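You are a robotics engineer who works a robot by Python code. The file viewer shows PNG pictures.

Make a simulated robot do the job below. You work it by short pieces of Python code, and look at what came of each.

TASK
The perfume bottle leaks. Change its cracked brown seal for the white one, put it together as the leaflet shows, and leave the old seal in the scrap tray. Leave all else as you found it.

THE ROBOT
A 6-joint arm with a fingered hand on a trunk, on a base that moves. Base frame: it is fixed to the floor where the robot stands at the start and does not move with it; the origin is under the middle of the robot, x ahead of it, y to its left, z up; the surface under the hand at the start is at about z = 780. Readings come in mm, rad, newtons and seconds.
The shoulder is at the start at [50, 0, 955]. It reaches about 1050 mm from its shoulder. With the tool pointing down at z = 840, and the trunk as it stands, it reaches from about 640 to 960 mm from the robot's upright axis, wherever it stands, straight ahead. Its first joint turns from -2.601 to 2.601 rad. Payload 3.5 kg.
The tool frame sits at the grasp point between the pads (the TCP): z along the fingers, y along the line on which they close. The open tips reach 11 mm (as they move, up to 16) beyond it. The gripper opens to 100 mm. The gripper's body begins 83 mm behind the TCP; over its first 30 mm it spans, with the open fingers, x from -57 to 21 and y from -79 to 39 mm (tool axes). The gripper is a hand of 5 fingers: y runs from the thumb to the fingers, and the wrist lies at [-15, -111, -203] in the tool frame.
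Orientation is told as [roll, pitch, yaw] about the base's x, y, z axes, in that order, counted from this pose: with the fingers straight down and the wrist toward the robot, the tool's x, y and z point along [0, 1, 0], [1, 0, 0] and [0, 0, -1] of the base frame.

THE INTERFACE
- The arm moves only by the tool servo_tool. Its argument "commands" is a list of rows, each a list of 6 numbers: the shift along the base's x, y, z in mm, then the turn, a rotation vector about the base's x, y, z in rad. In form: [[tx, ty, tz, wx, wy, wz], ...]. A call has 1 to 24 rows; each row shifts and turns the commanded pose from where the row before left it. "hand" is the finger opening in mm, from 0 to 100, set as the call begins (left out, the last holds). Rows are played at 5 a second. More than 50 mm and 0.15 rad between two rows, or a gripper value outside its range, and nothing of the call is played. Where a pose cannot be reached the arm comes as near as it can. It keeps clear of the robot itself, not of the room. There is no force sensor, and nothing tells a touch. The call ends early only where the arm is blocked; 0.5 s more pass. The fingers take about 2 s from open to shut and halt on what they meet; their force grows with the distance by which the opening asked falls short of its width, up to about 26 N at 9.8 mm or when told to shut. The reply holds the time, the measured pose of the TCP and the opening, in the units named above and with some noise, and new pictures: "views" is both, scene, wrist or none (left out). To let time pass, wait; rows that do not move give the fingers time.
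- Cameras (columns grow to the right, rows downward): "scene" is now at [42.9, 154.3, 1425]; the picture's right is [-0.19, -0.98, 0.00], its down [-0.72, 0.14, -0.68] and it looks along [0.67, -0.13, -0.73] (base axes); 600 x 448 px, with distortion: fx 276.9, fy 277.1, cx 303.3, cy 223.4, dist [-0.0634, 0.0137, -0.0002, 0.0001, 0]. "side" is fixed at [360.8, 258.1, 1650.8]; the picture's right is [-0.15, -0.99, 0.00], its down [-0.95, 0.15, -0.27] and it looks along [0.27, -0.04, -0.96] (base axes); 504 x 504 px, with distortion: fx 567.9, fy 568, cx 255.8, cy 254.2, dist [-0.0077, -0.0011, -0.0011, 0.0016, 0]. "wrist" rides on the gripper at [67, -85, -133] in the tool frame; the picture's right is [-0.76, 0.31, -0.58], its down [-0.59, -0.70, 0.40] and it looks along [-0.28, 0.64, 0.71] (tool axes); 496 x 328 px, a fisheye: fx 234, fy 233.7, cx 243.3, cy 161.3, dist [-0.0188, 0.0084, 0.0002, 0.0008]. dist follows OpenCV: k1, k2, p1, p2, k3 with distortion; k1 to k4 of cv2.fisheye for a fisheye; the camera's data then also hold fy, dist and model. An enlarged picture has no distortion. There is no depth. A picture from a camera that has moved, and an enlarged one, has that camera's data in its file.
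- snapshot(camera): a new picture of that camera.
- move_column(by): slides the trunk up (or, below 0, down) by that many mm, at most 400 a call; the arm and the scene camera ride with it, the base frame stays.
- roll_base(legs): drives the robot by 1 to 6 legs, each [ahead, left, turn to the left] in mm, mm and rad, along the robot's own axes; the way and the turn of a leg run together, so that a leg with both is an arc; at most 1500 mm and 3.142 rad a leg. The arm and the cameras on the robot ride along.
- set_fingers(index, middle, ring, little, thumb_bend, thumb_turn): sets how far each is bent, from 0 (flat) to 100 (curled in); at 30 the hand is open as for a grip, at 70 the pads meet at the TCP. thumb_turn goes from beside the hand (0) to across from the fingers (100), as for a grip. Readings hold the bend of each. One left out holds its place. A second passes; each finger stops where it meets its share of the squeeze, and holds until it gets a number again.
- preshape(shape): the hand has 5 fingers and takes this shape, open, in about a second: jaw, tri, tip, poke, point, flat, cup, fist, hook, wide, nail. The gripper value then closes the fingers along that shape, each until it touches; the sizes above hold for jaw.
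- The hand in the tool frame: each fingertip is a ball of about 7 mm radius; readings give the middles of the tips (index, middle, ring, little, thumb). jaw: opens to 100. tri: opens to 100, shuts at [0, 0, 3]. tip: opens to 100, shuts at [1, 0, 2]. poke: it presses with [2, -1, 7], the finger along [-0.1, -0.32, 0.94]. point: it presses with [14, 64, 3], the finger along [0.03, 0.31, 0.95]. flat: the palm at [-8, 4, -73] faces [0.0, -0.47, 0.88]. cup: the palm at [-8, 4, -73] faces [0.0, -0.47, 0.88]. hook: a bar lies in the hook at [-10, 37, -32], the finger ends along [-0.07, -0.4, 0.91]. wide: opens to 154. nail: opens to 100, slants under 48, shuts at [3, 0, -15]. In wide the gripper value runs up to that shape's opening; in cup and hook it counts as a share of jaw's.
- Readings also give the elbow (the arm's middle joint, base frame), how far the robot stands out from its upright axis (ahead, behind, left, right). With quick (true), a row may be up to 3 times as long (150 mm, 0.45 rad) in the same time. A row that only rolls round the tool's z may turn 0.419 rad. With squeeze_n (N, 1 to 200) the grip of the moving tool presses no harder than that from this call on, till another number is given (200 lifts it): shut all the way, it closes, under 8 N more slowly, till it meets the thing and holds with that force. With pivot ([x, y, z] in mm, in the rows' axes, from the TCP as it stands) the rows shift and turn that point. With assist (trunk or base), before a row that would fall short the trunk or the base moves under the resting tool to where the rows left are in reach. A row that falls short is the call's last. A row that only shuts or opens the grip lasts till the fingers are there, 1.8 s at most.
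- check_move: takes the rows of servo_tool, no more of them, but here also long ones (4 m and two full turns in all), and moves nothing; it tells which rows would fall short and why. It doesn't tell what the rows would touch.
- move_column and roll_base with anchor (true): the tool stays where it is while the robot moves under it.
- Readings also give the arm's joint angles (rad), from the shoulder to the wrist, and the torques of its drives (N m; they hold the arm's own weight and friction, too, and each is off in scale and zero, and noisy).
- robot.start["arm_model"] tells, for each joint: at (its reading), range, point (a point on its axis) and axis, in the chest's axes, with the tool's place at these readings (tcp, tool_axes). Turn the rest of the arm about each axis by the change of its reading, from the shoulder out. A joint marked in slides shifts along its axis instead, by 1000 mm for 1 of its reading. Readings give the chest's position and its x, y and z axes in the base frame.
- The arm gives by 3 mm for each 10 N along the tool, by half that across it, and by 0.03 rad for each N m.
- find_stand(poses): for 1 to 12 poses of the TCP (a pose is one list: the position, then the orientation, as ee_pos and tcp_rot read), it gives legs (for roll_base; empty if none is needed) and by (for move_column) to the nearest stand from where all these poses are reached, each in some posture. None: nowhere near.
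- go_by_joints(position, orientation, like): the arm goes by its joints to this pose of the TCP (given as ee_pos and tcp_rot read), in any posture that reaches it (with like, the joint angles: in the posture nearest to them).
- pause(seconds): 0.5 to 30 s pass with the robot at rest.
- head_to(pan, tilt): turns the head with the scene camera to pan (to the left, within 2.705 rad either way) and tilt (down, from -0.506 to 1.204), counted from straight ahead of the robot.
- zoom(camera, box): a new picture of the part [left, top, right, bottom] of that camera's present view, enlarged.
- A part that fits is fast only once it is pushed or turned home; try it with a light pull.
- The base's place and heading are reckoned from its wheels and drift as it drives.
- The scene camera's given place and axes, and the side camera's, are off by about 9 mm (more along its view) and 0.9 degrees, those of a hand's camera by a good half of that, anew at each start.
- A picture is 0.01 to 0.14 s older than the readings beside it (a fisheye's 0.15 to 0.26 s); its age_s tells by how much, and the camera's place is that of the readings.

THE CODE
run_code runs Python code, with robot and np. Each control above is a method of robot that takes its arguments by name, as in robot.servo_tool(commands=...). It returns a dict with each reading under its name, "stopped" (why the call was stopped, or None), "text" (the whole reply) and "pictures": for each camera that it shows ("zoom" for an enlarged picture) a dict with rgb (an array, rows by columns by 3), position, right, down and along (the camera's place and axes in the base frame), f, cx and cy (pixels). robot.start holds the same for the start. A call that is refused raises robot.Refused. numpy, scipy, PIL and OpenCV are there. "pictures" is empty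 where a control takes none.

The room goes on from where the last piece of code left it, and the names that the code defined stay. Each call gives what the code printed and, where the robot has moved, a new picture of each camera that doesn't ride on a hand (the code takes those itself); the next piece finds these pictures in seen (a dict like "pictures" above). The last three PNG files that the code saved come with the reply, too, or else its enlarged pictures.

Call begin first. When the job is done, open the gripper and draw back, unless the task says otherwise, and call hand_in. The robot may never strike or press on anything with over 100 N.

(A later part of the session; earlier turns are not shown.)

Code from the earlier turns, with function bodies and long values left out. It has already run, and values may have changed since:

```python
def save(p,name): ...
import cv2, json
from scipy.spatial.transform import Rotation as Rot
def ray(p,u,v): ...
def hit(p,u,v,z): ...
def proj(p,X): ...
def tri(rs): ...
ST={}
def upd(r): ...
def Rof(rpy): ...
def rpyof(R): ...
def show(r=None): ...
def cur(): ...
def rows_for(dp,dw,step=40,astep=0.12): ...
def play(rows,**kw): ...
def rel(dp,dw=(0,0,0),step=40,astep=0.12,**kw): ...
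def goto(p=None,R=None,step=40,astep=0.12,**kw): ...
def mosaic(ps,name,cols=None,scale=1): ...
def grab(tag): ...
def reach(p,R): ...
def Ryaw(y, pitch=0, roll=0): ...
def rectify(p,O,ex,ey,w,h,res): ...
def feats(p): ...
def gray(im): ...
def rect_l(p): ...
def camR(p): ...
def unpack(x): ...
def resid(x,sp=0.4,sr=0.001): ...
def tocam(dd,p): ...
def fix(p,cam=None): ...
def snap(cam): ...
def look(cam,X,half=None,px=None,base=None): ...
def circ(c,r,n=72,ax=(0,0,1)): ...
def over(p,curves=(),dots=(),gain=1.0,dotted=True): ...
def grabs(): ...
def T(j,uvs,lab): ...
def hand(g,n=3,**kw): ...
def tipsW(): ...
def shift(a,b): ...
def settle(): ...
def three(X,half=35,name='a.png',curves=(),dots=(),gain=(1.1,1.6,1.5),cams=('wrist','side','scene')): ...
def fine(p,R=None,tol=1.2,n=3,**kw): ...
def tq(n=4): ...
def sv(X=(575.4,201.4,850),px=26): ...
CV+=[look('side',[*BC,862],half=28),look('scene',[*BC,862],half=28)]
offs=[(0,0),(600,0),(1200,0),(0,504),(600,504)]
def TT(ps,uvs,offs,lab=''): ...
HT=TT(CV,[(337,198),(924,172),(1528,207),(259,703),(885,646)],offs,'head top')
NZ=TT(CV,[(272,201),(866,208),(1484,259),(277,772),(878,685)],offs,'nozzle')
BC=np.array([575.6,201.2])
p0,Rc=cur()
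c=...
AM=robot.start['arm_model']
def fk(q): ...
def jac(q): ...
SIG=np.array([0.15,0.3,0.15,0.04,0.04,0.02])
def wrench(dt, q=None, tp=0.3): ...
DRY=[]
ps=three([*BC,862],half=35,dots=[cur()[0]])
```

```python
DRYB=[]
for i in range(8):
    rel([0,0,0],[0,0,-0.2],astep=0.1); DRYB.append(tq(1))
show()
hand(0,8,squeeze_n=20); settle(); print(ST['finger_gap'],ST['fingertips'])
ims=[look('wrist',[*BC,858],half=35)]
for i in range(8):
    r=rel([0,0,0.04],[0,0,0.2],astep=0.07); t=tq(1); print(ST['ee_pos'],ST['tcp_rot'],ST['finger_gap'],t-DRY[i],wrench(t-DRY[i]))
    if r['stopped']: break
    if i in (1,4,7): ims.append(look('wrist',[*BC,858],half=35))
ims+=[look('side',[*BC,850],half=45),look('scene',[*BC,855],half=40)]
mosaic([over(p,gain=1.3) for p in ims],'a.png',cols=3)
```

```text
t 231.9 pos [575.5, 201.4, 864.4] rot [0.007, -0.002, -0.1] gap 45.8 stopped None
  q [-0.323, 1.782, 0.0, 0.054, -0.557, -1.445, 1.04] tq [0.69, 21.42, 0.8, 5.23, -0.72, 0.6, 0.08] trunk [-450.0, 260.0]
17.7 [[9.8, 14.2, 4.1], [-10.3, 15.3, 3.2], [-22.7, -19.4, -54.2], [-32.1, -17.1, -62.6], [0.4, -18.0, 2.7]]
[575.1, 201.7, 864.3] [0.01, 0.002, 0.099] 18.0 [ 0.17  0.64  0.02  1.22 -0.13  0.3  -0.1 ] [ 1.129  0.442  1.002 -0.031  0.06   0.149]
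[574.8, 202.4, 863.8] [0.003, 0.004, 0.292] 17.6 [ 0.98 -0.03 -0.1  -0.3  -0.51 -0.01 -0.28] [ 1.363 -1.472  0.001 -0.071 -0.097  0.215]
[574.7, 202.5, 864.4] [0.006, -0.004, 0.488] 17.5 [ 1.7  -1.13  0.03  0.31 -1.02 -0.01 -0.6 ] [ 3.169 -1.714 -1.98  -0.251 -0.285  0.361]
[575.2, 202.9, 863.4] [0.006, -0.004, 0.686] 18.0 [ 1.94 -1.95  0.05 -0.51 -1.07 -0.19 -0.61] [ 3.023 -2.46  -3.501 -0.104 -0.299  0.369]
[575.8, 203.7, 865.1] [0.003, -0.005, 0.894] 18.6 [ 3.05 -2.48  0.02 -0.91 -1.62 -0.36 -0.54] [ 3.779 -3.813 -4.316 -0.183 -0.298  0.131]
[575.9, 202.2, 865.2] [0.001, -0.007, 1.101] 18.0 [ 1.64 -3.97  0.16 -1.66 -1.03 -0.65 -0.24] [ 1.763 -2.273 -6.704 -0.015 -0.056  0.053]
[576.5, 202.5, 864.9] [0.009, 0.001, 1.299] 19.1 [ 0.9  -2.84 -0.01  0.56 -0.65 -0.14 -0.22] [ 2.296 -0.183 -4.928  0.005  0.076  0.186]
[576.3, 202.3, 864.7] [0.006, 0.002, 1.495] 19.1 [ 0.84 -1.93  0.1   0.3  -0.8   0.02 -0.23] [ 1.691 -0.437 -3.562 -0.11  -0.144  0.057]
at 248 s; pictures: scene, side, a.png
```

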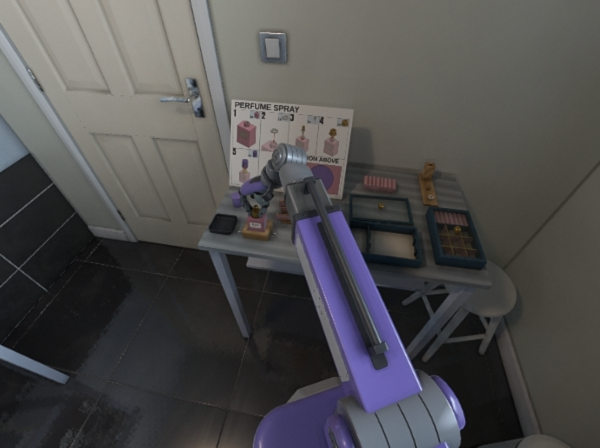

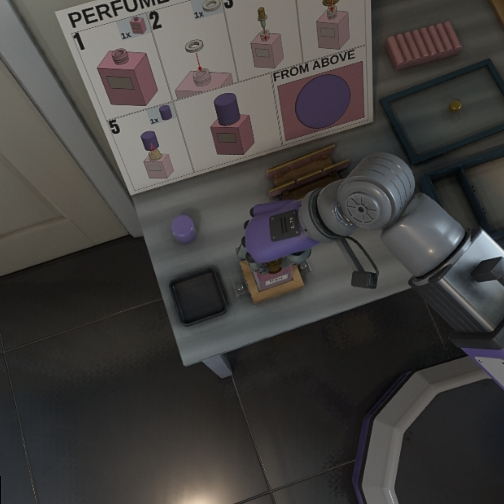

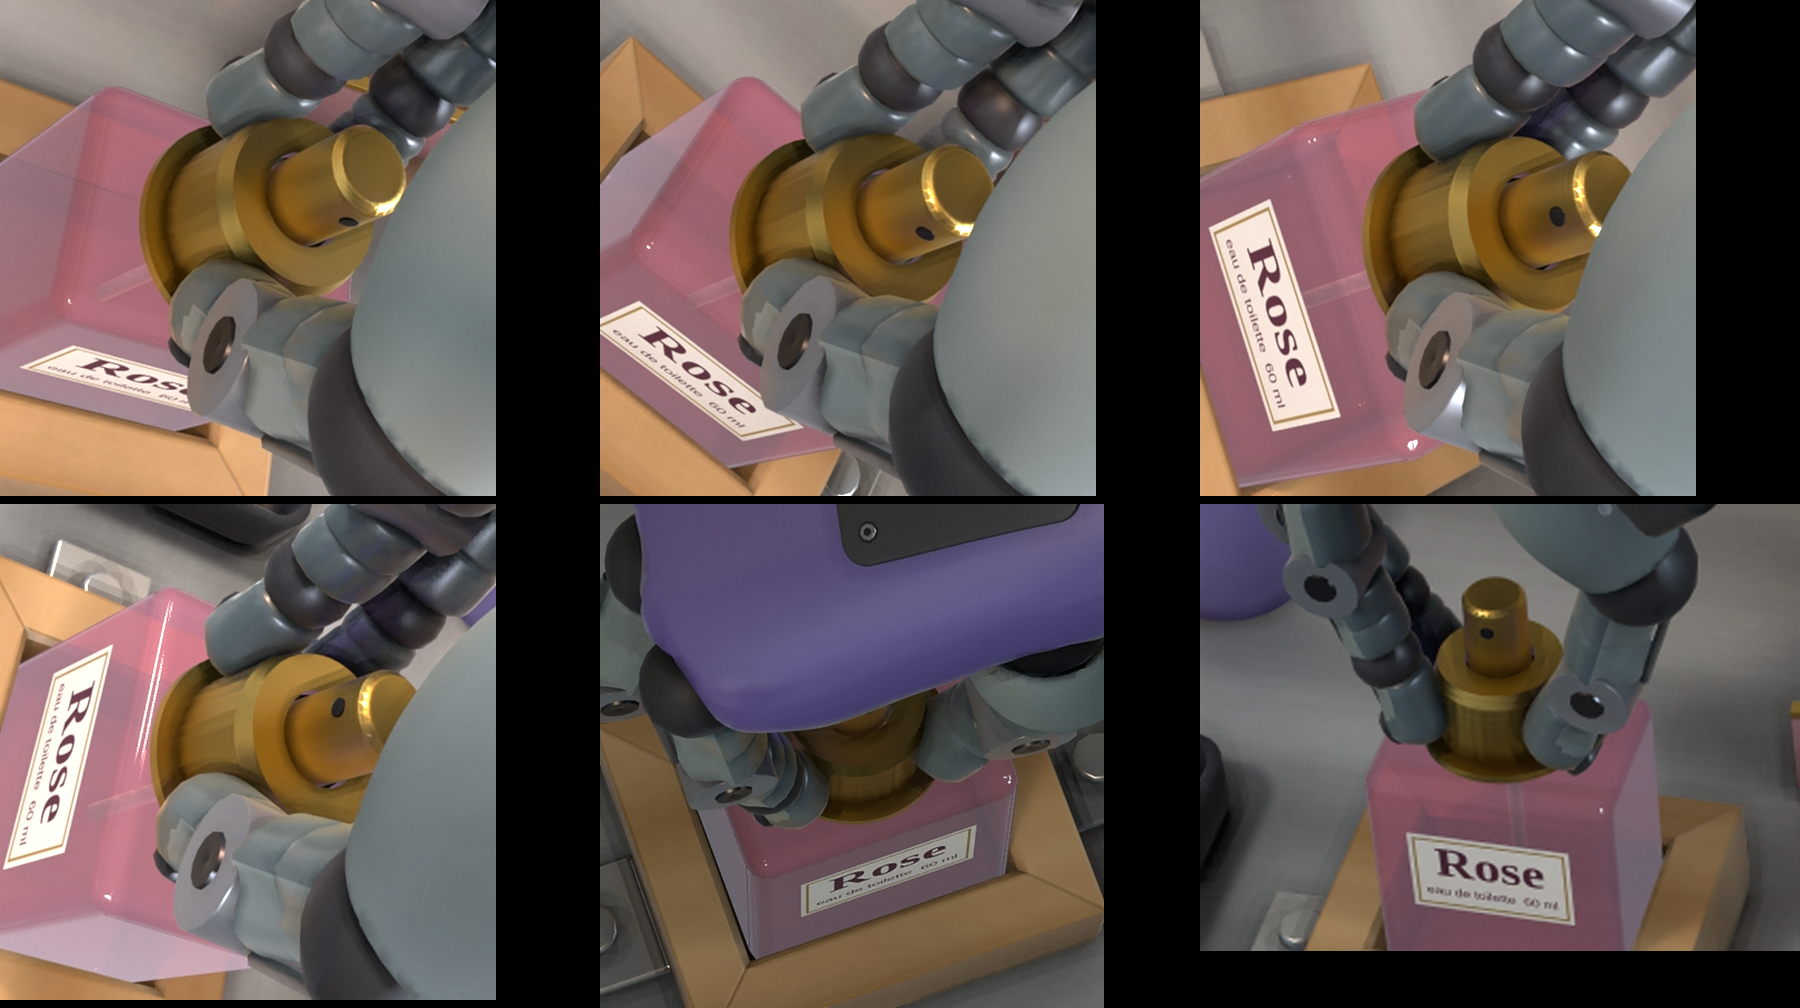

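```python
PS0=ps
hand(46,6); settle(); show()
ps=three([*BC,862],half=35,name='b.png')
def unwrap(p,c,r,z0,z1,n=720,m=40):
    th=np.linspace(-np.pi,np.pi,n,endpoint=False)+np.pi; zs=np.linspace(z1,z0,m)
    X=np.stack([np.broadcast_to(c[0]+r*np.cos(th),(m,n)),np.broadcast_to(c[1]+r*np.sin(th),(m,n)),np.broadcast_to(zs[:,None],(m,n))],-1)
    uv=proj(p,X.reshape(-1,3)).reshape(m,n,2).astype(np.float32)
    im=cv2.remap(p['rgb'],uv[...,0],uv[...,1],cv2.INTER_CUBIC)
    vis=(np.cos(th)*(p['position'][0]-c[0])+np.sin(th)*(p['position'][1]-c[1]))>r
    im[:,~vis]=0; return im
mosaic([over(p,gain=1.4) for p in PS0+ps],'a.png',cols=3)
mosaic([np.clip(unwrap(p,BC,13.5,851,866,1440,80)*2.0,0,255).astype(np.uint8) for p in (PS0[0],ps[0],PS0[2],ps[2],PS0[1],ps[1])],'b.png',cols=1)
```

```text
t 250.8 pos [576.7, 201.9, 863.9] rot [0.006, 0.002, 1.497] gap 47.0 stopped None
  q [-0.016, 1.78, 0.0, 0.059, 0.48, -1.347, -0.843] tq [0.6, 21.65, 0.72, 5.59, 0.86, 0.68, 0.12] trunk [-450.0, 260.0]
at 251 s; pictures: scene, side, a.png, b.png
```

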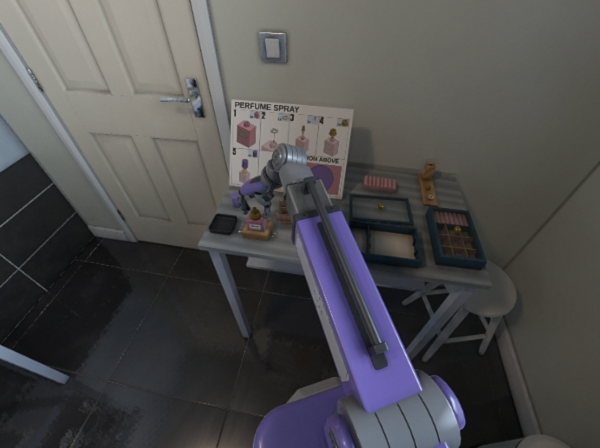

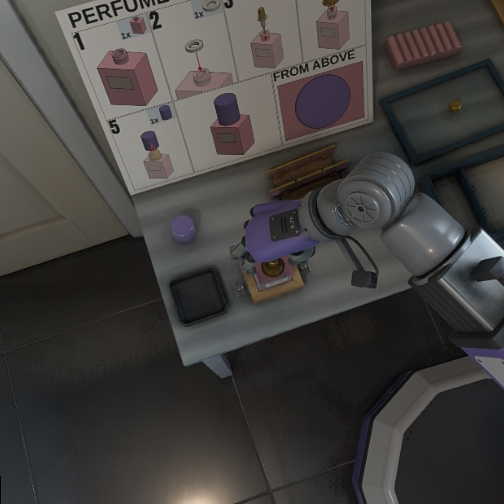

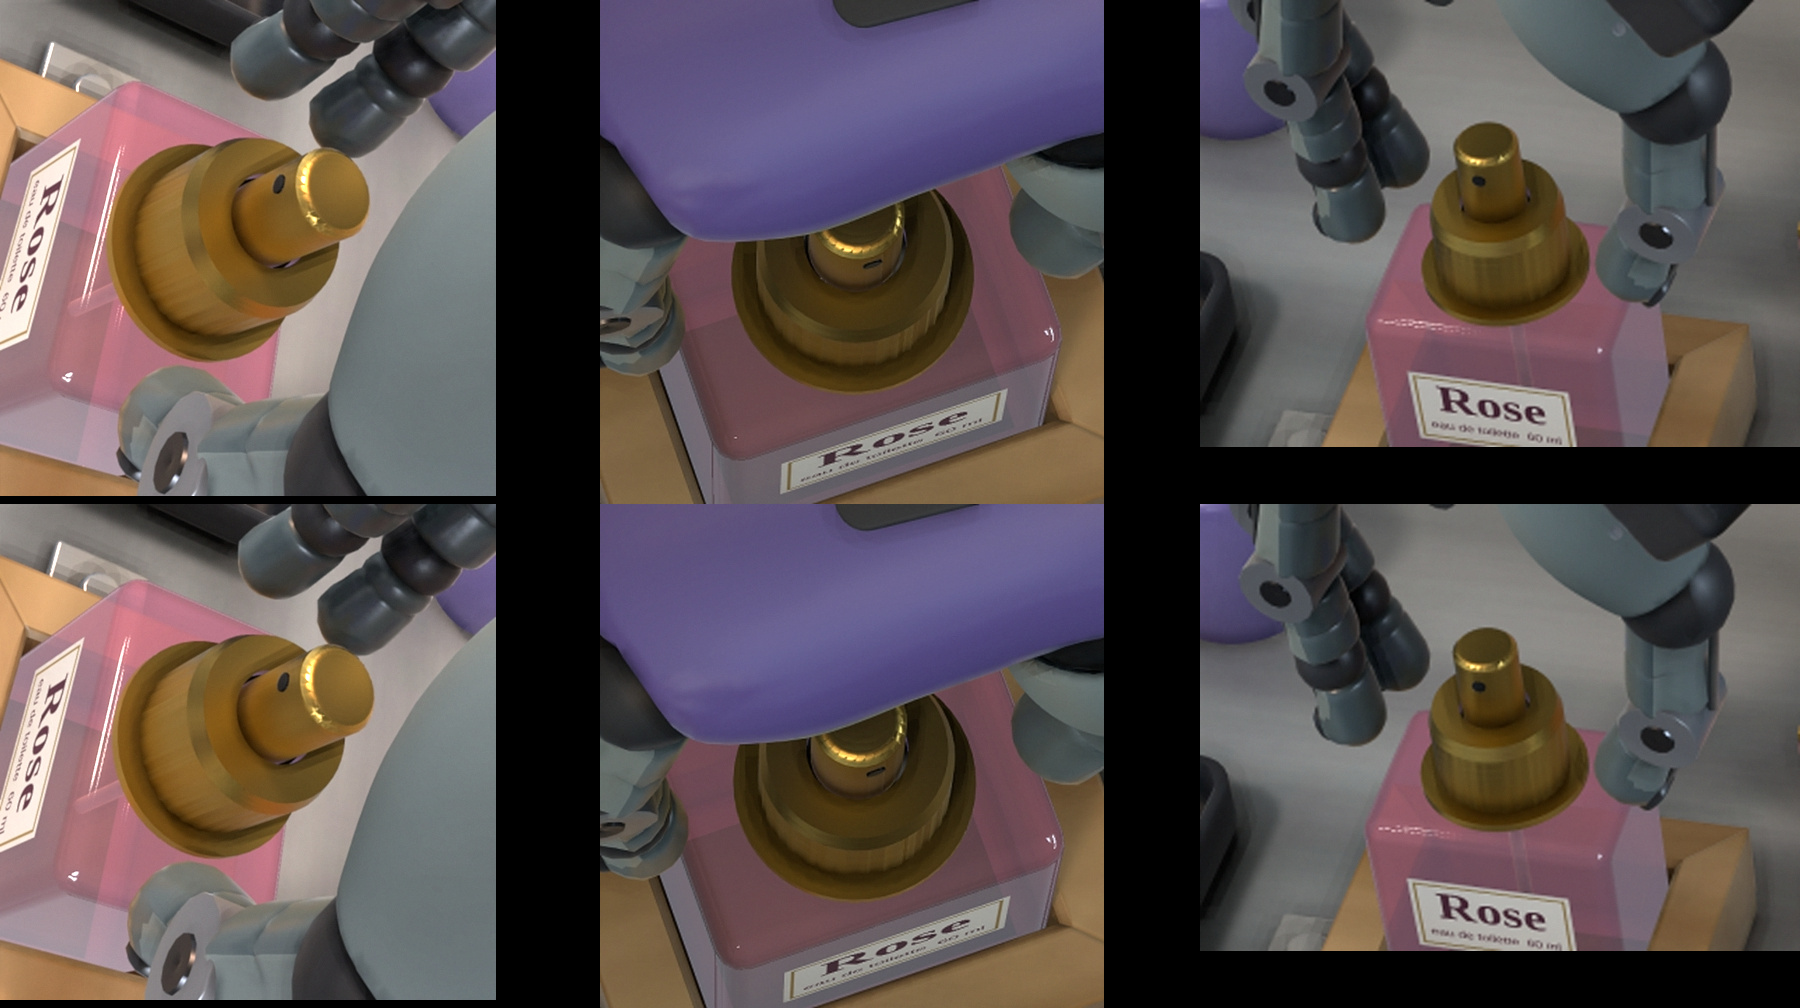

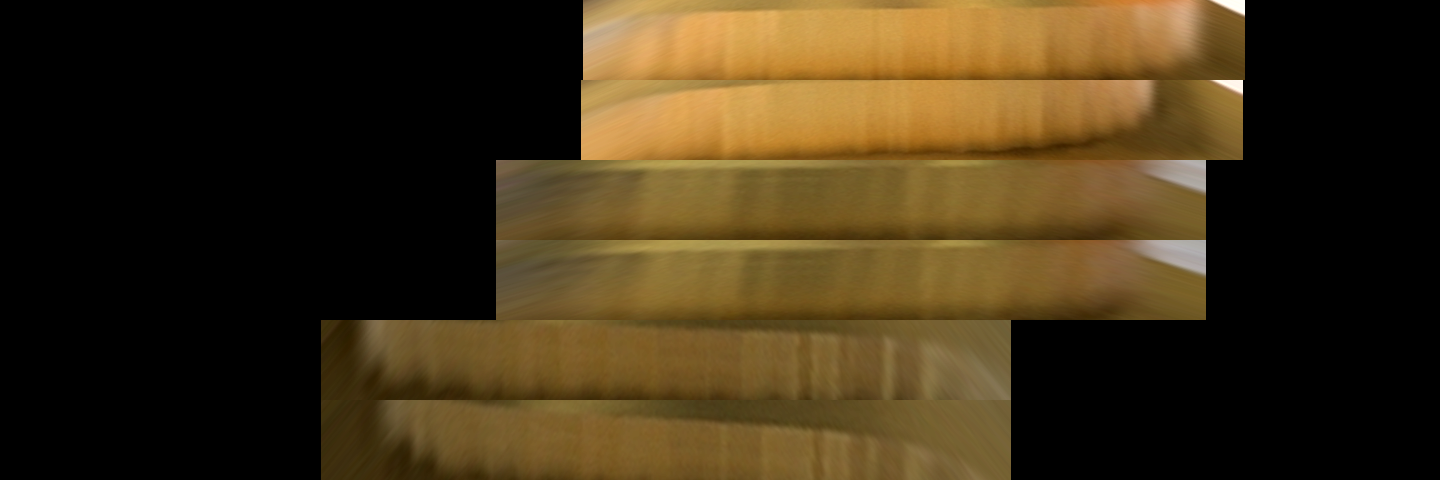

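```python
def back(y,z):
    goto([*BC,z],Ryaw(y),astep=0.12); settle()
    if np.linalg.norm(cur()[0]-[*BC,z])>1.3: goto([*BC,z],Ryaw(y)); settle()
def stroke(sq=20,sgn=1,dz=0.05,n=8,pics=False):
    hand(0,8,squeeze_n=sq); settle(); print(ST['ee_pos'],ST['finger_gap'],ST['fingertips'][:2],ST['fingertips'][4])
    D=DRY if sgn>0 else DRYB; ims=[]
    for i in range(n):
        r=rel([0,0,dz*sgn],[0,0,0.2*sgn],astep=0.07); t=tq(1); print(ST['ee_pos'],ST['tcp_rot'][2],ST['finger_gap'],t-D[i],wrench(t-D[i]))
        if pics and i in(1,3,5,7): ims.append(look('wrist',[*BC,858],half=35))
        if r['stopped']: break
    return ims
back(-0.1,863.5)
ims=stroke(20,pics=True)
hand(46,6); settle()
ps=three([*BC,862],half=35,name='b.png')
mosaic([over(p,gain=1.3) for p in ims+[ps[0],ps[2]]],'a.png',cols=3)
```

```text
[575.8, 200.4, 863.8] 16.2 [[8.7, 13.5, 3.1], [-8.5, 12.9, 3.9]] [0.0, -20.7, 2.4]
[574.9, 200.5, 864.4] 0.103 15.8 [-0.25 -0.18  0.04 -0.97  0.23 -0.42 -0.13] [-1.017 -0.565  0.223 -0.122  0.27   0.058]
[574.8, 201.2, 864.2] 0.304 16.1 [ 0.82 -3.47 -0.02 -5.22 -0.05 -1.49 -0.29] [-1.749 -3.992 -5.002 -0.118  0.064  0.055]
[575.0, 201.3, 864.1] 0.5 16.1 [ 0.77 -4.19  0.04 -4.37 -0.35 -1.5  -0.28] [-1.142 -3.033 -6.293 -0.281 -0.05  -0.053]
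[575.0, 201.1, 863.5] 0.7 16.5 [ 0.53 -2.62  0.1  -1.46 -0.34 -0.69 -0.17] [ 0.304 -1.031 -4.153 -0.169 -0.021  0.01 ]
[574.6, 201.7, 865.7] 0.9 16.8 [ 0.98 -3.19  0.   -3.66 -0.52 -1.33 -0.25] [-0.527 -3.374 -4.548 -0.18   0.2    0.181]
[574.8, 201.2, 864.2] 1.102 17.7 [ 0.43 -4.58  0.1  -4.59 -0.7  -1.45 -0.12] [-1.671 -2.79  -7.116 -0.168 -0.001 -0.028]
[574.4, 201.3, 864.4] 1.305 17.7 [ 0.54 -3.4   0.   -3.45 -0.57 -1.09 -0.13] [-0.911 -2.647 -5.194 -0.028  0.128  0.158]
[574.4, 201.5, 865.4] 1.503 18.0 [ 0.54 -2.97  0.11 -2.5  -0.64 -0.92 -0.11] [-0.372 -2.171 -4.434 -0.127  0.176  0.191]
at 273 s; pictures: scene, side, b.png, a.png
```

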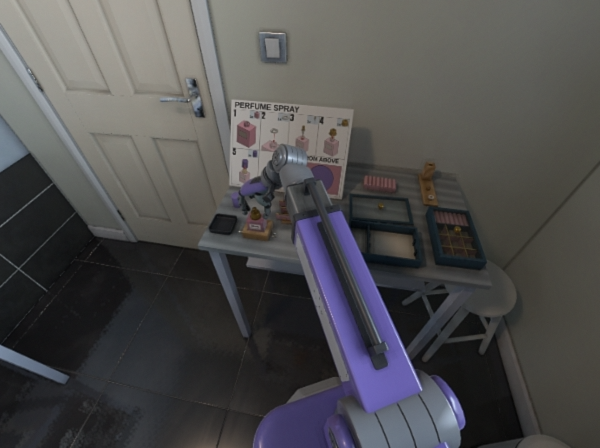

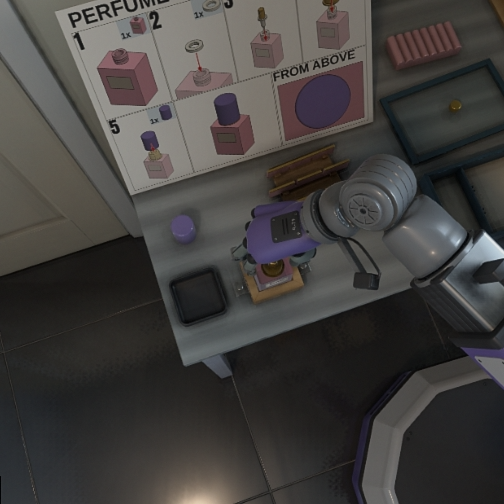

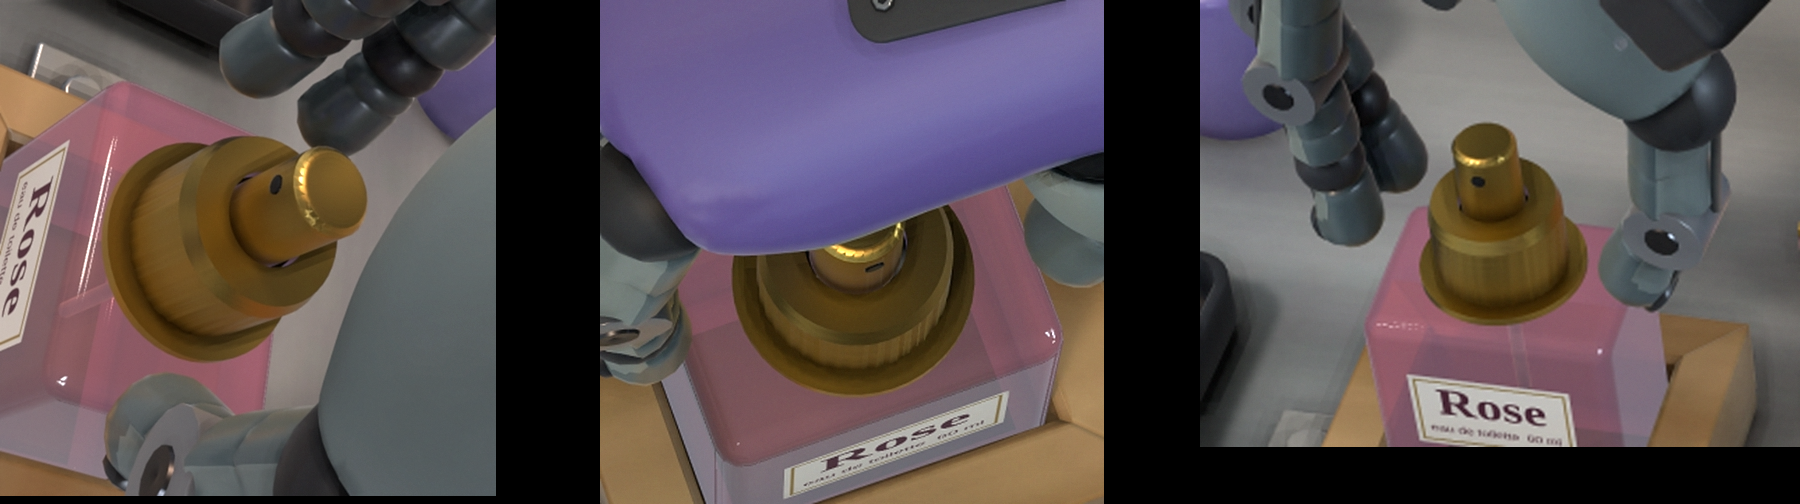

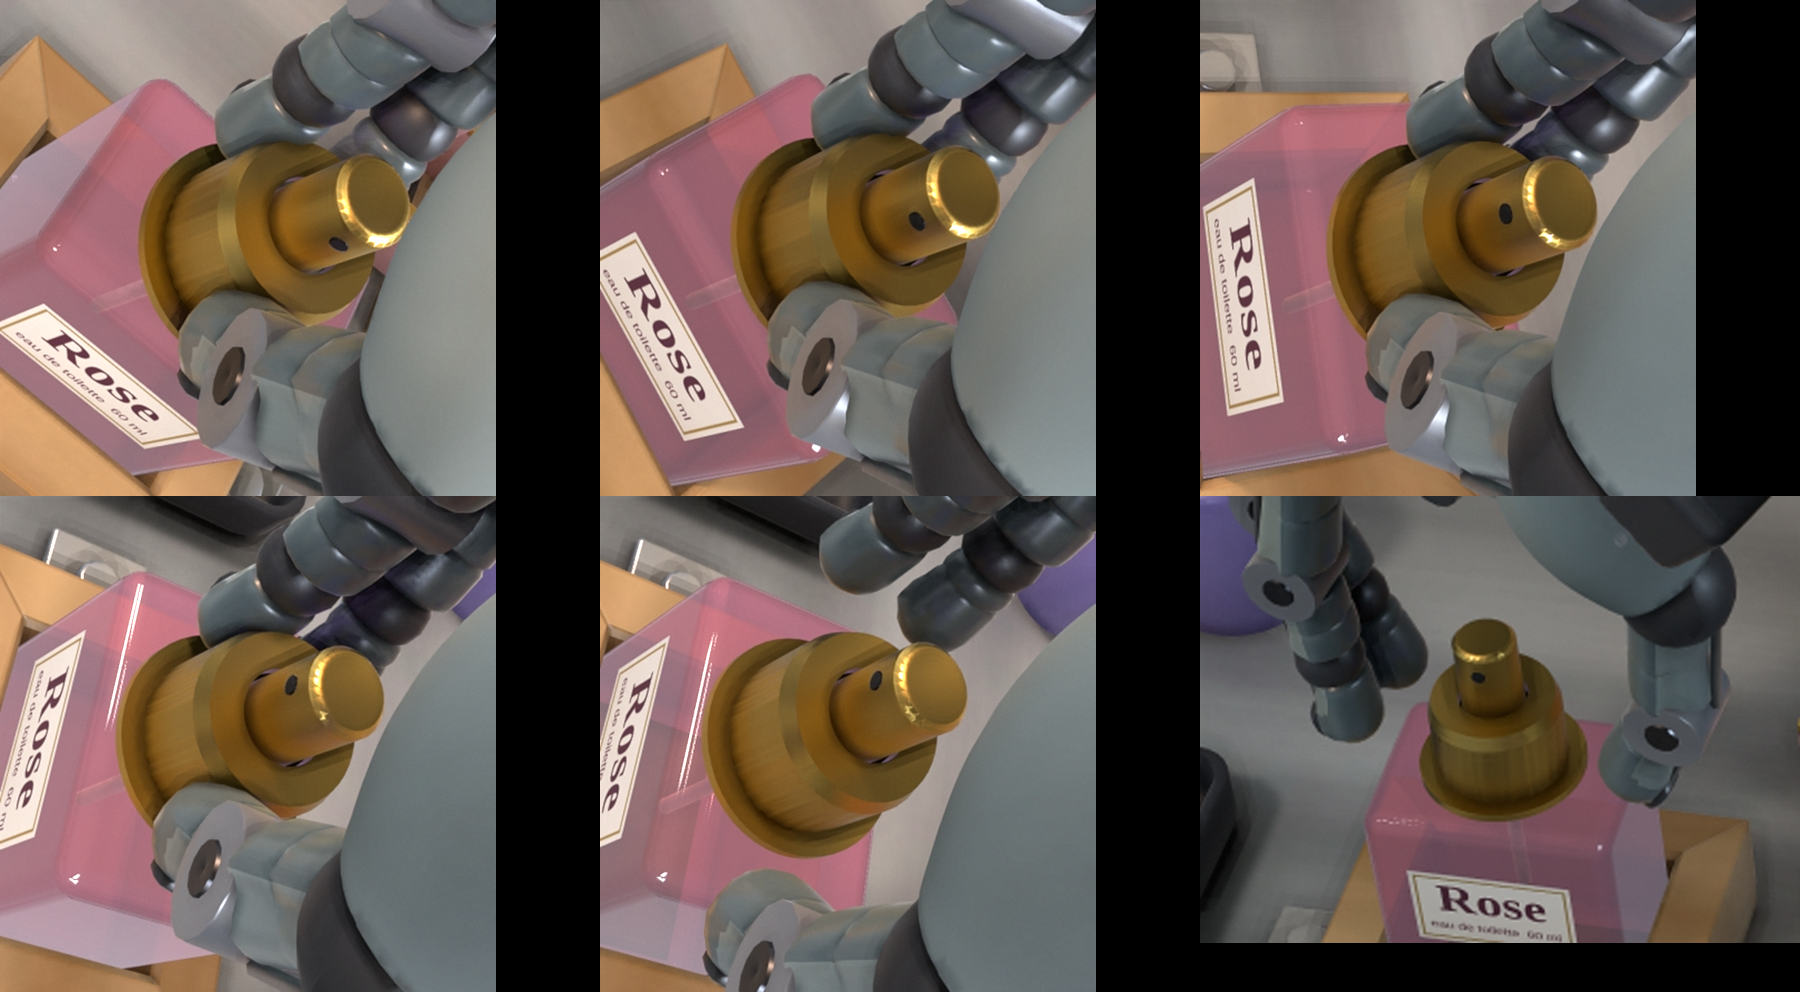

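```python
back(-0.1,864)
stroke(10,dz=0.1)
a=sv((575.4,201.4,855),px=14)
rel([0,0,4],step=2); t=tq(2); print(ST['ee_pos'],wrench(t-DRY[7]))
b=sv((575.4,201.4,855),px=14)
mosaic([over(p,gain=1.4) for p in (a,b)],'a.png')
```

```text
[575.3, 200.3, 863.3] 17.5 [[9.6, 12.9, 2.6], [-7.8, 13.4, 4.7]] [-0.2, -20.5, 3.7]
[577.0, 200.3, 864.0] 0.101 17.4 [-0.15  0.47  0.08 -0.63  0.13 -0.27 -0.07] [-0.821 -0.543  1.211 -0.073  0.24   0.033]
[576.4, 199.7, 864.9] 0.297 16.8 [ 0.39 -1.73 -0.11 -3.08 -0.04 -0.84 -0.17] [-1.253 -2.347 -2.403 -0.075  0.019  0.029]
[576.1, 199.7, 865.0] 0.498 16.4 [ 0.83 -3.04  0.01 -3.54 -0.28 -1.2  -0.25] [-0.697 -2.866 -4.441 -0.188  0.06   0.038]
[575.6, 200.6, 864.2] 0.694 16.4 [ 0.93 -1.95  0.09 -1.1  -0.48 -0.58 -0.16] [ 0.828 -1.4   -2.987 -0.191  0.01  -0.011]
[577.4, 199.7, 865.2] 0.9 16.6 [ 0.72 -0.62  0.01 -0.81 -0.39 -0.44 -0.15] [ 0.438 -1.483 -0.608 -0.22   0.103  0.073]
[576.8, 200.7, 865.2] 1.097 17.1 [ 1.06 -2.92  0.11 -1.54 -0.89 -0.46 -0.16] [ 0.783 -1.544 -5.034 -0.112 -0.221 -0.118]
[576.4, 200.8, 865.3] 1.302 17.2 [ 1.52 -3.61 -0.08 -1.58 -1.12 -0.61 -0.24] [ 1.512 -2.332 -5.99  -0.106 -0.016  0.085]
[576.0, 201.1, 864.4] 1.502 17.2 [ 1.15 -1.62  0.04  0.13 -0.87 -0.17 -0.18] [ 1.773 -1.153 -2.703 -0.239 -0.023  0.073]
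[577.7, 200.6, 868.8] [ 0.636 -0.046  2.211 -0.132  0.063  0.127]
at 294 s; pictures: scene, side, a.png
```

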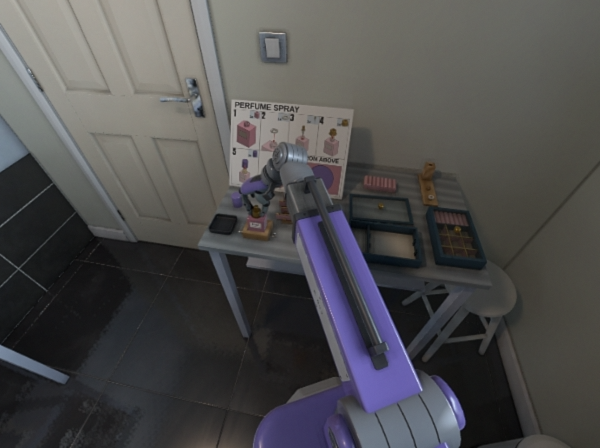

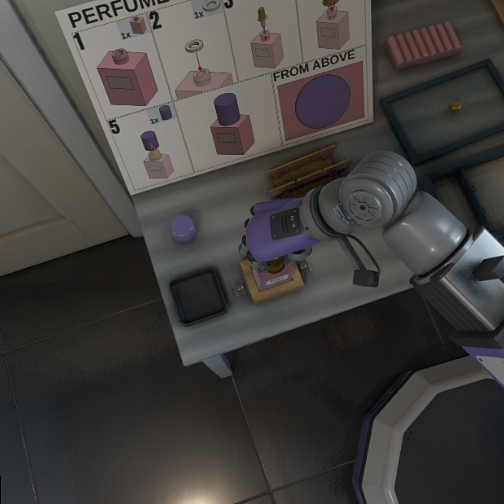

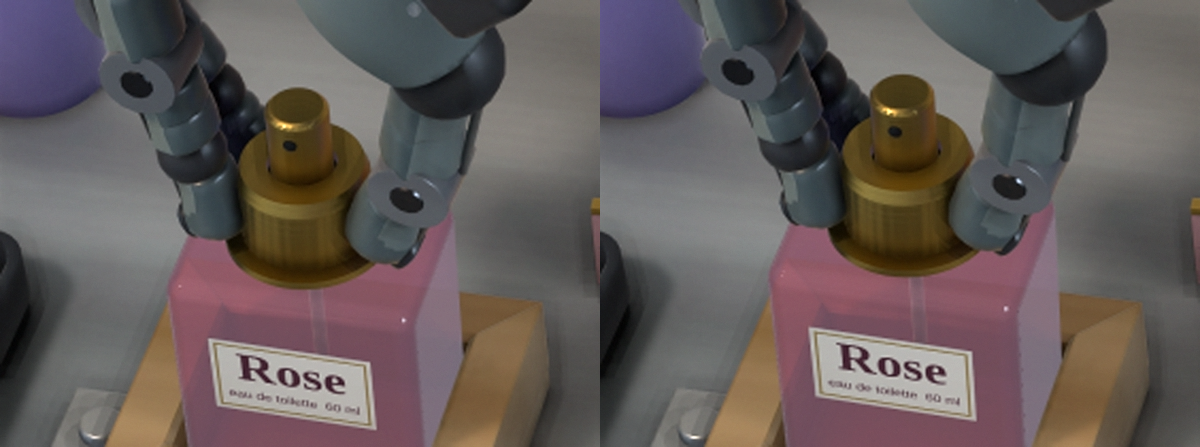

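```python
def cycle(z):
    rel([0,0,-3.5],step=2); hand(46,6); settle()
    c=sv((575.4,201.4,855),px=14)
    back(-0.1,z)
    stroke(10,dz=0.15)
    a=sv((575.4,201.4,855),px=14)
    rel([0,0,3.5],step=2); t=tq(2); print(ST['ee_pos'],wrench(t-DRY[7]))
    b=sv((575.4,201.4,855),px=14)
    mosaic([over(p,gain=1.4) for p in (c,a,b)],'a.png')
cycle(864.5)
```

```text
[576.8, 201.0, 864.3] 19.7 [[9.8, 14.8, 3.4], [-9.3, 14.8, 3.1]] [-0.8, -20.1, 2.3]
[577.1, 202.1, 865.0] 0.1 19.7 [ 0.21  1.09  0.04  0.78 -0.28  0.23 -0.03] [ 0.601  0.052  1.812 -0.05  -0.042  0.026]
[577.3, 202.5, 865.2] 0.3 19.4 [ 0.61  0.   -0.05  0.34 -0.33  0.19 -0.02] [ 1.112 -0.347 -0.266  0.047 -0.178  0.005]
[577.8, 201.3, 864.7] 0.498 19.6 [ 0.67  0.46  0.02  1.02 -0.17  0.36 -0.11] [ 1.748 -0.269  0.478  0.147  0.027  0.225]
[576.8, 202.8, 866.5] 0.696 20.1 [ 0.4   0.78  0.13  0.95 -0.25  0.16 -0.06] [ 0.93   0.008  1.383 -0.158  0.009 -0.01 ]
[577.2, 202.3, 864.9] 0.901 20.1 [ 0.5   0.76  0.02  0.15 -0.26  0.15 -0.11] [ 0.538 -0.741  1.217 -0.043 -0.101  0.031]
[575.2, 201.8, 864.6] 1.1 20.1 [ 0.12  0.19  0.09 -0.26 -0.19  0.12 -0.01] [-0.19  -0.211  0.109 -0.024 -0.215 -0.139]
[575.5, 202.1, 864.8] 1.299 19.2 [ 0.65 -0.08  0.    0.51 -0.37  0.1  -0.11] [ 1.121 -0.454 -0.241 -0.093 -0.07   0.013]
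[576.0, 201.6, 866.3] 1.495 16.9 [ 0.82 -0.97  0.12  0.54 -0.49  0.06 -0.16] [ 1.597 -0.524 -1.79  -0.028 -0.023  0.087]
[577.2, 202.7, 867.6] [0.578 0.338 1.881 0.06  0.005 0.086]
at 320 s; pictures: scene, side, a.png
```

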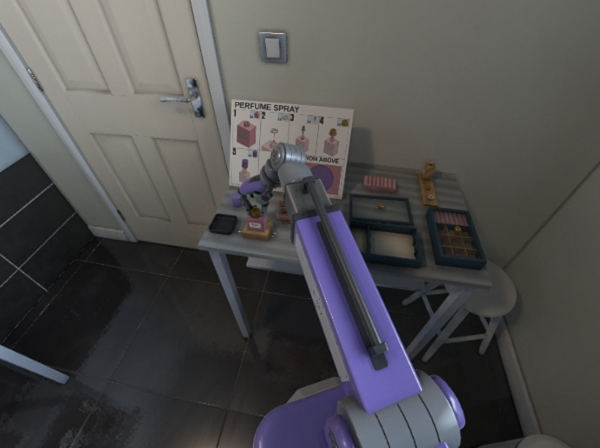

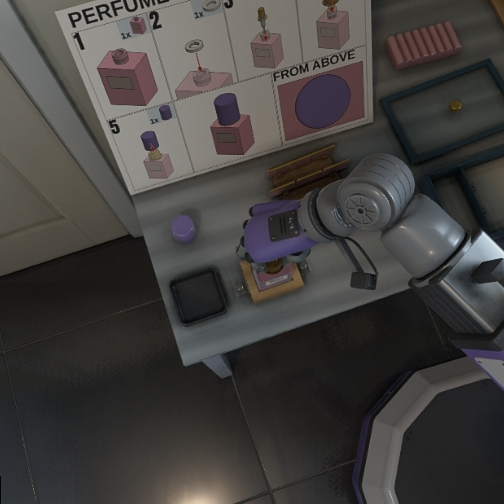

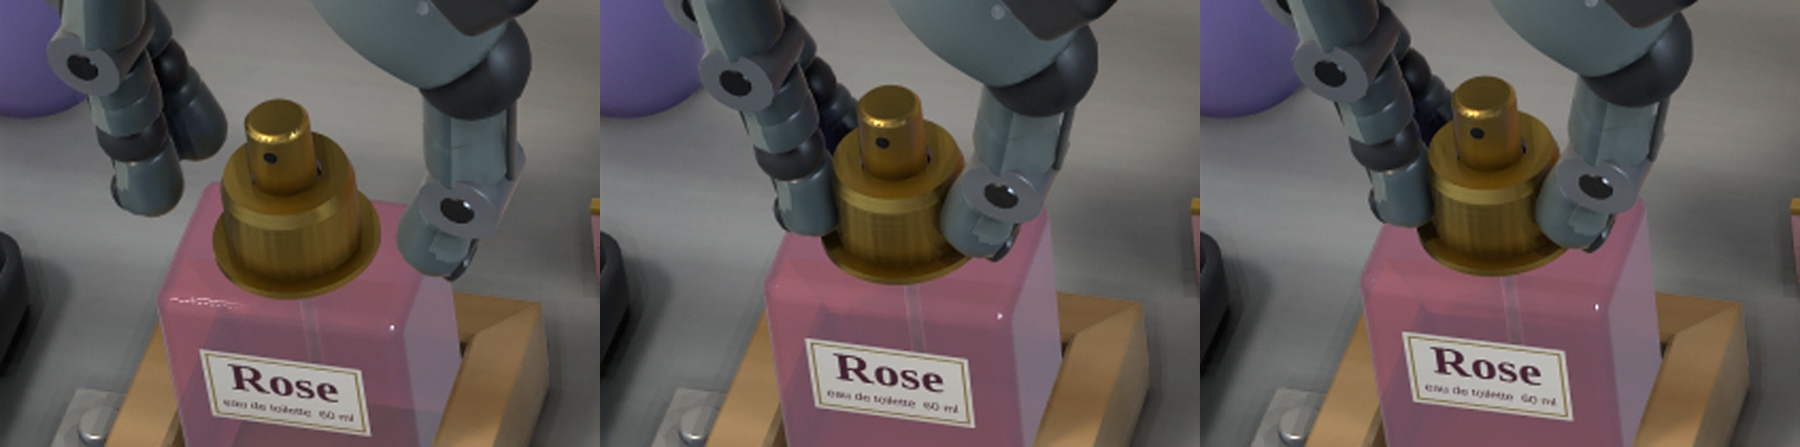

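```python
rel([0,0,-3.5],step=2); hand(46,6); settle()
rel([0,0,60],step=15)
goto([600,130,930],Ryaw(0.6)); settle(); w=look('wrist',[*BC,862],half=28)
goto([670,150,950],Ryaw(1.0)); settle()
s=look('scene',[*BC,862],half=28); sd_=look('side',[*BC,862],half=28)
mosaic([over(p,gain=1.4) for p in (CV[1],CV[4],CV[3],w,s,sd_)],'a.png',cols=3)
def rel_shift(a,b,boxes):
    out=[]
    for (x0,y0,x1,y1) in boxes:
        N=cv2.matchTemplate(gray(b['rgb']),gray(a['rgb'])[y0:y1,x0:x1],cv2.TM_CCOEFF_NORMED); iy,ix=np.unravel_index(N.argmax(),N.shape)
        dx=0.5*(N[iy,ix-1]-N[iy,ix+1])/(N[iy,ix-1]-2*N[iy,ix]+N[iy,ix+1]); dy=0.5*(N[iy-1,ix]-N[iy+1,ix])/(N[iy-1,ix]-2*N[iy,ix]+N[iy+1,ix])
        out.append((round(ix+dx-x0,2),round(iy+dy-y0,2),round(float(N.max()),2)))
    return out
print('head, flange, label, holder',rel_shift(CV[4],s,[(245,115,325,165),(215,280,390,332),(205,370,375,440),(480,315,560,400)]))
print('px per mm up',proj(s,[*BC,863])-proj(s,[*BC,862]))
```

```text
head, flange, label, holder [(np.float64(-0.32), np.float64(-0.84), 0.97), (np.float64(-0.63), np.float64(-6.34), 0.96), (np.float64(1.23), np.float64(-0.33), 0.97), (np.float64(0.12), np.float64(-0.01), 0.99)]
px per mm up [[-0.597 -3.545]]
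at 330 s; pictures: scene, side, a.png
```

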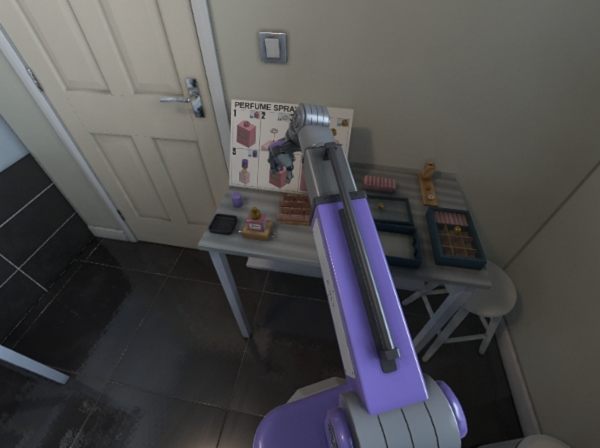

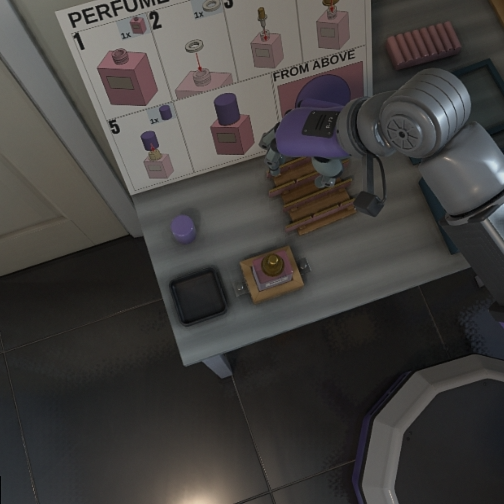

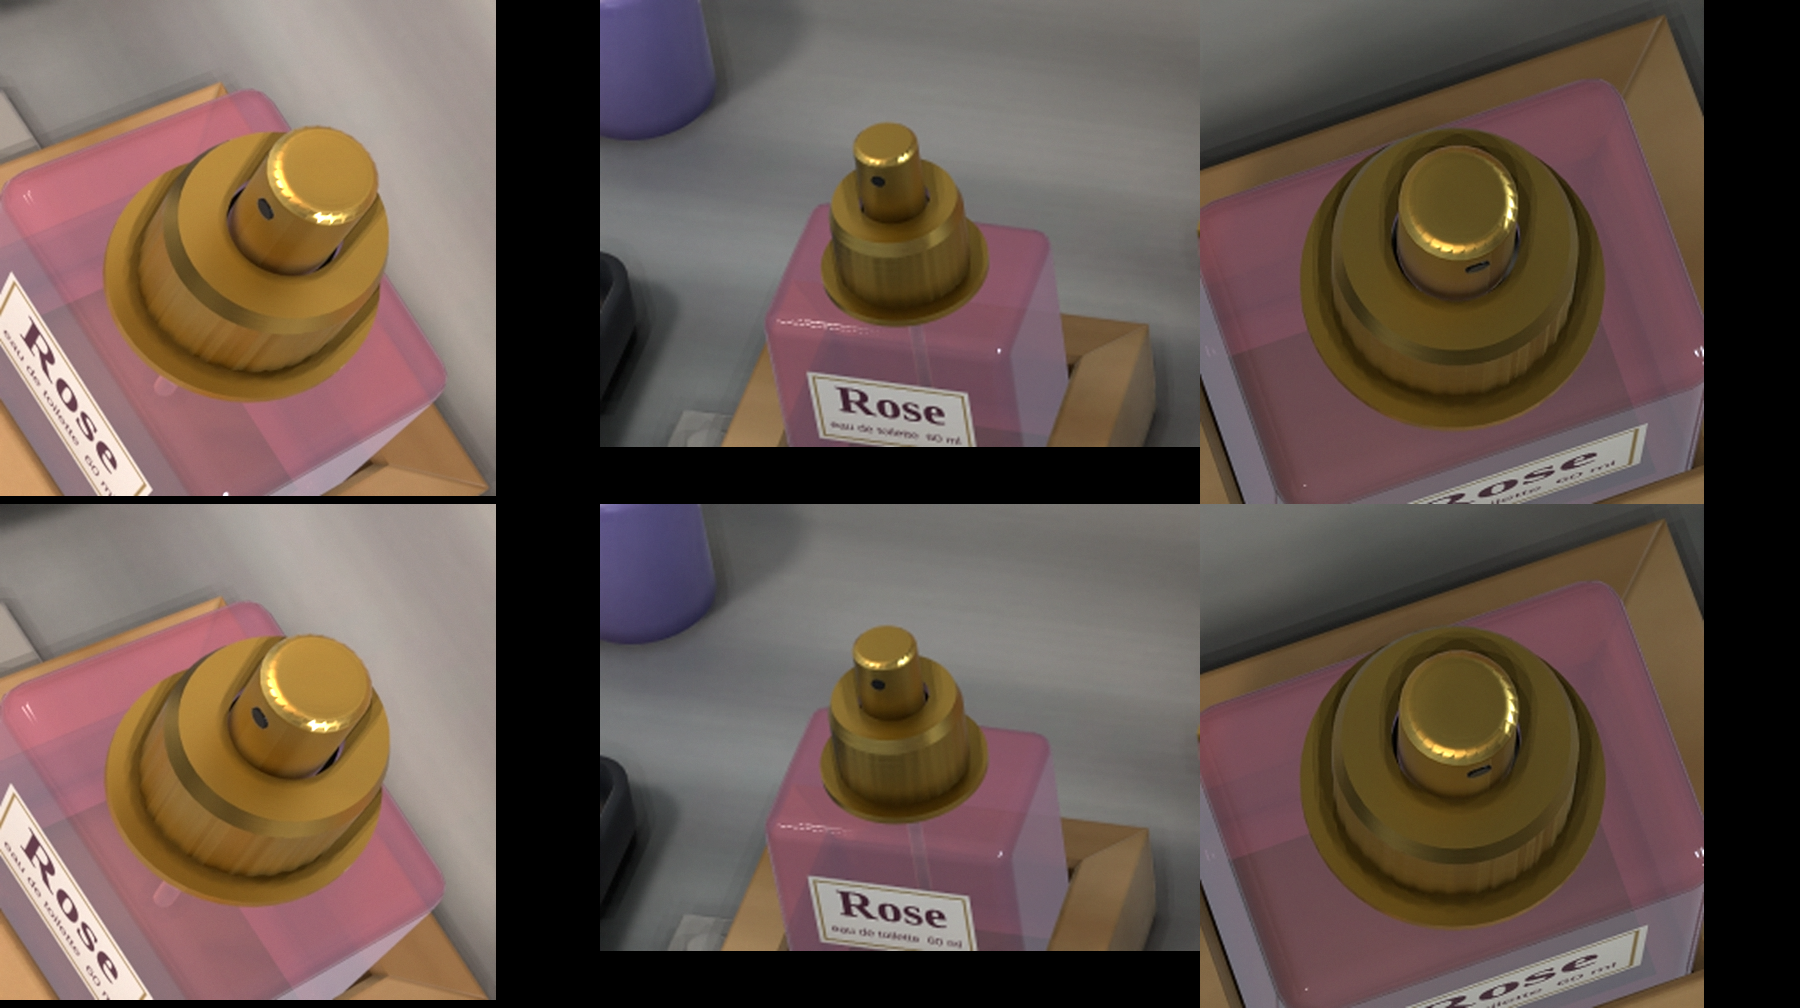

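```python
goto([*BC,925],Ryaw(0.4)); fine(np.array([*BC,895]),Ryaw(-0.1)); rel([0,0,-30],step=8); settle()
def cycle2(z,first=False):
    if not first:
        rel([0,0,-3.5],step=2); hand(46,6); settle()
    c=sv((575.4,201.4,855),px=14)
    back(-0.1,z)
    stroke(10,dz=0.1)
    a=sv((575.4,201.4,855),px=14)
    rel([0,0,3.5],step=2); t=tq(2); print(ST['ee_pos'],wrench(t-DRY[7]))
    b=sv((575.4,201.4,855),px=14)
    mosaic([over(p,gain=1.4) for p in (c,a,b)],'a.png')
cycle2(864.5,True)
```

```text
[574.8, 200.9, 864.1] 16.9 [[8.9, 14.7, 4.1], [-8.2, 14.6, 3.3]] [0.1, -18.6, 3.6]
[574.7, 200.5, 864.4] 0.096 18.9 [ 0.68  1.07 -0.01  0.78 -0.36  0.06 -0.09] [ 1.203 -0.475  2.048 -0.128  0.148  0.041]
[576.4, 199.9, 864.6] 0.295 18.3 [ 0.7  -0.31 -0.05  0.32 -0.34  0.08 -0.07] [ 1.302 -0.418 -0.659 -0.023 -0.113  0.024]
[576.8, 200.0, 864.6] 0.493 18.4 [ 0.71 -1.77  0.04 -0.98 -0.42 -0.57 -0.14] [ 0.526 -0.992 -2.627 -0.282 -0.05  -0.106]
[576.8, 199.7, 864.8] 0.698 18.0 [ 0.7  -2.54  0.15 -0.45 -0.53 -0.52 -0.14] [ 1.098 -0.361 -4.12  -0.289 -0.089 -0.112]
[576.5, 199.6, 865.0] 0.899 18.0 [ 0.94 -2.65  0.01 -1.24 -0.67 -0.63 -0.22] [ 0.946 -1.402 -4.256 -0.213 -0.046  0.026]
[576.4, 200.3, 865.6] 1.097 18.1 [ 0.87 -2.64  0.07 -0.71 -0.72 -0.28 -0.14] [ 1.148 -0.786 -4.653 -0.061 -0.166 -0.071]
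[576.0, 200.3, 865.6] 1.3 18.1 [ 1.21 -3.05 -0.06 -0.67 -0.71 -0.38 -0.19] [ 1.772 -1.452 -5.13   0.077  0.108  0.171]
[575.9, 200.6, 865.3] 1.496 18.1 [ 0.84 -2.35  0.06 -1.85 -0.81 -0.59 -0.14] [ 0.188 -2.033 -3.72  -0.163 -0.022  0.064]
[576.5, 199.2, 866.2] [ 0.279 -0.262  1.741 -0.039  0.058  0.107]
at 355 s; pictures: scene, side, a.png
```

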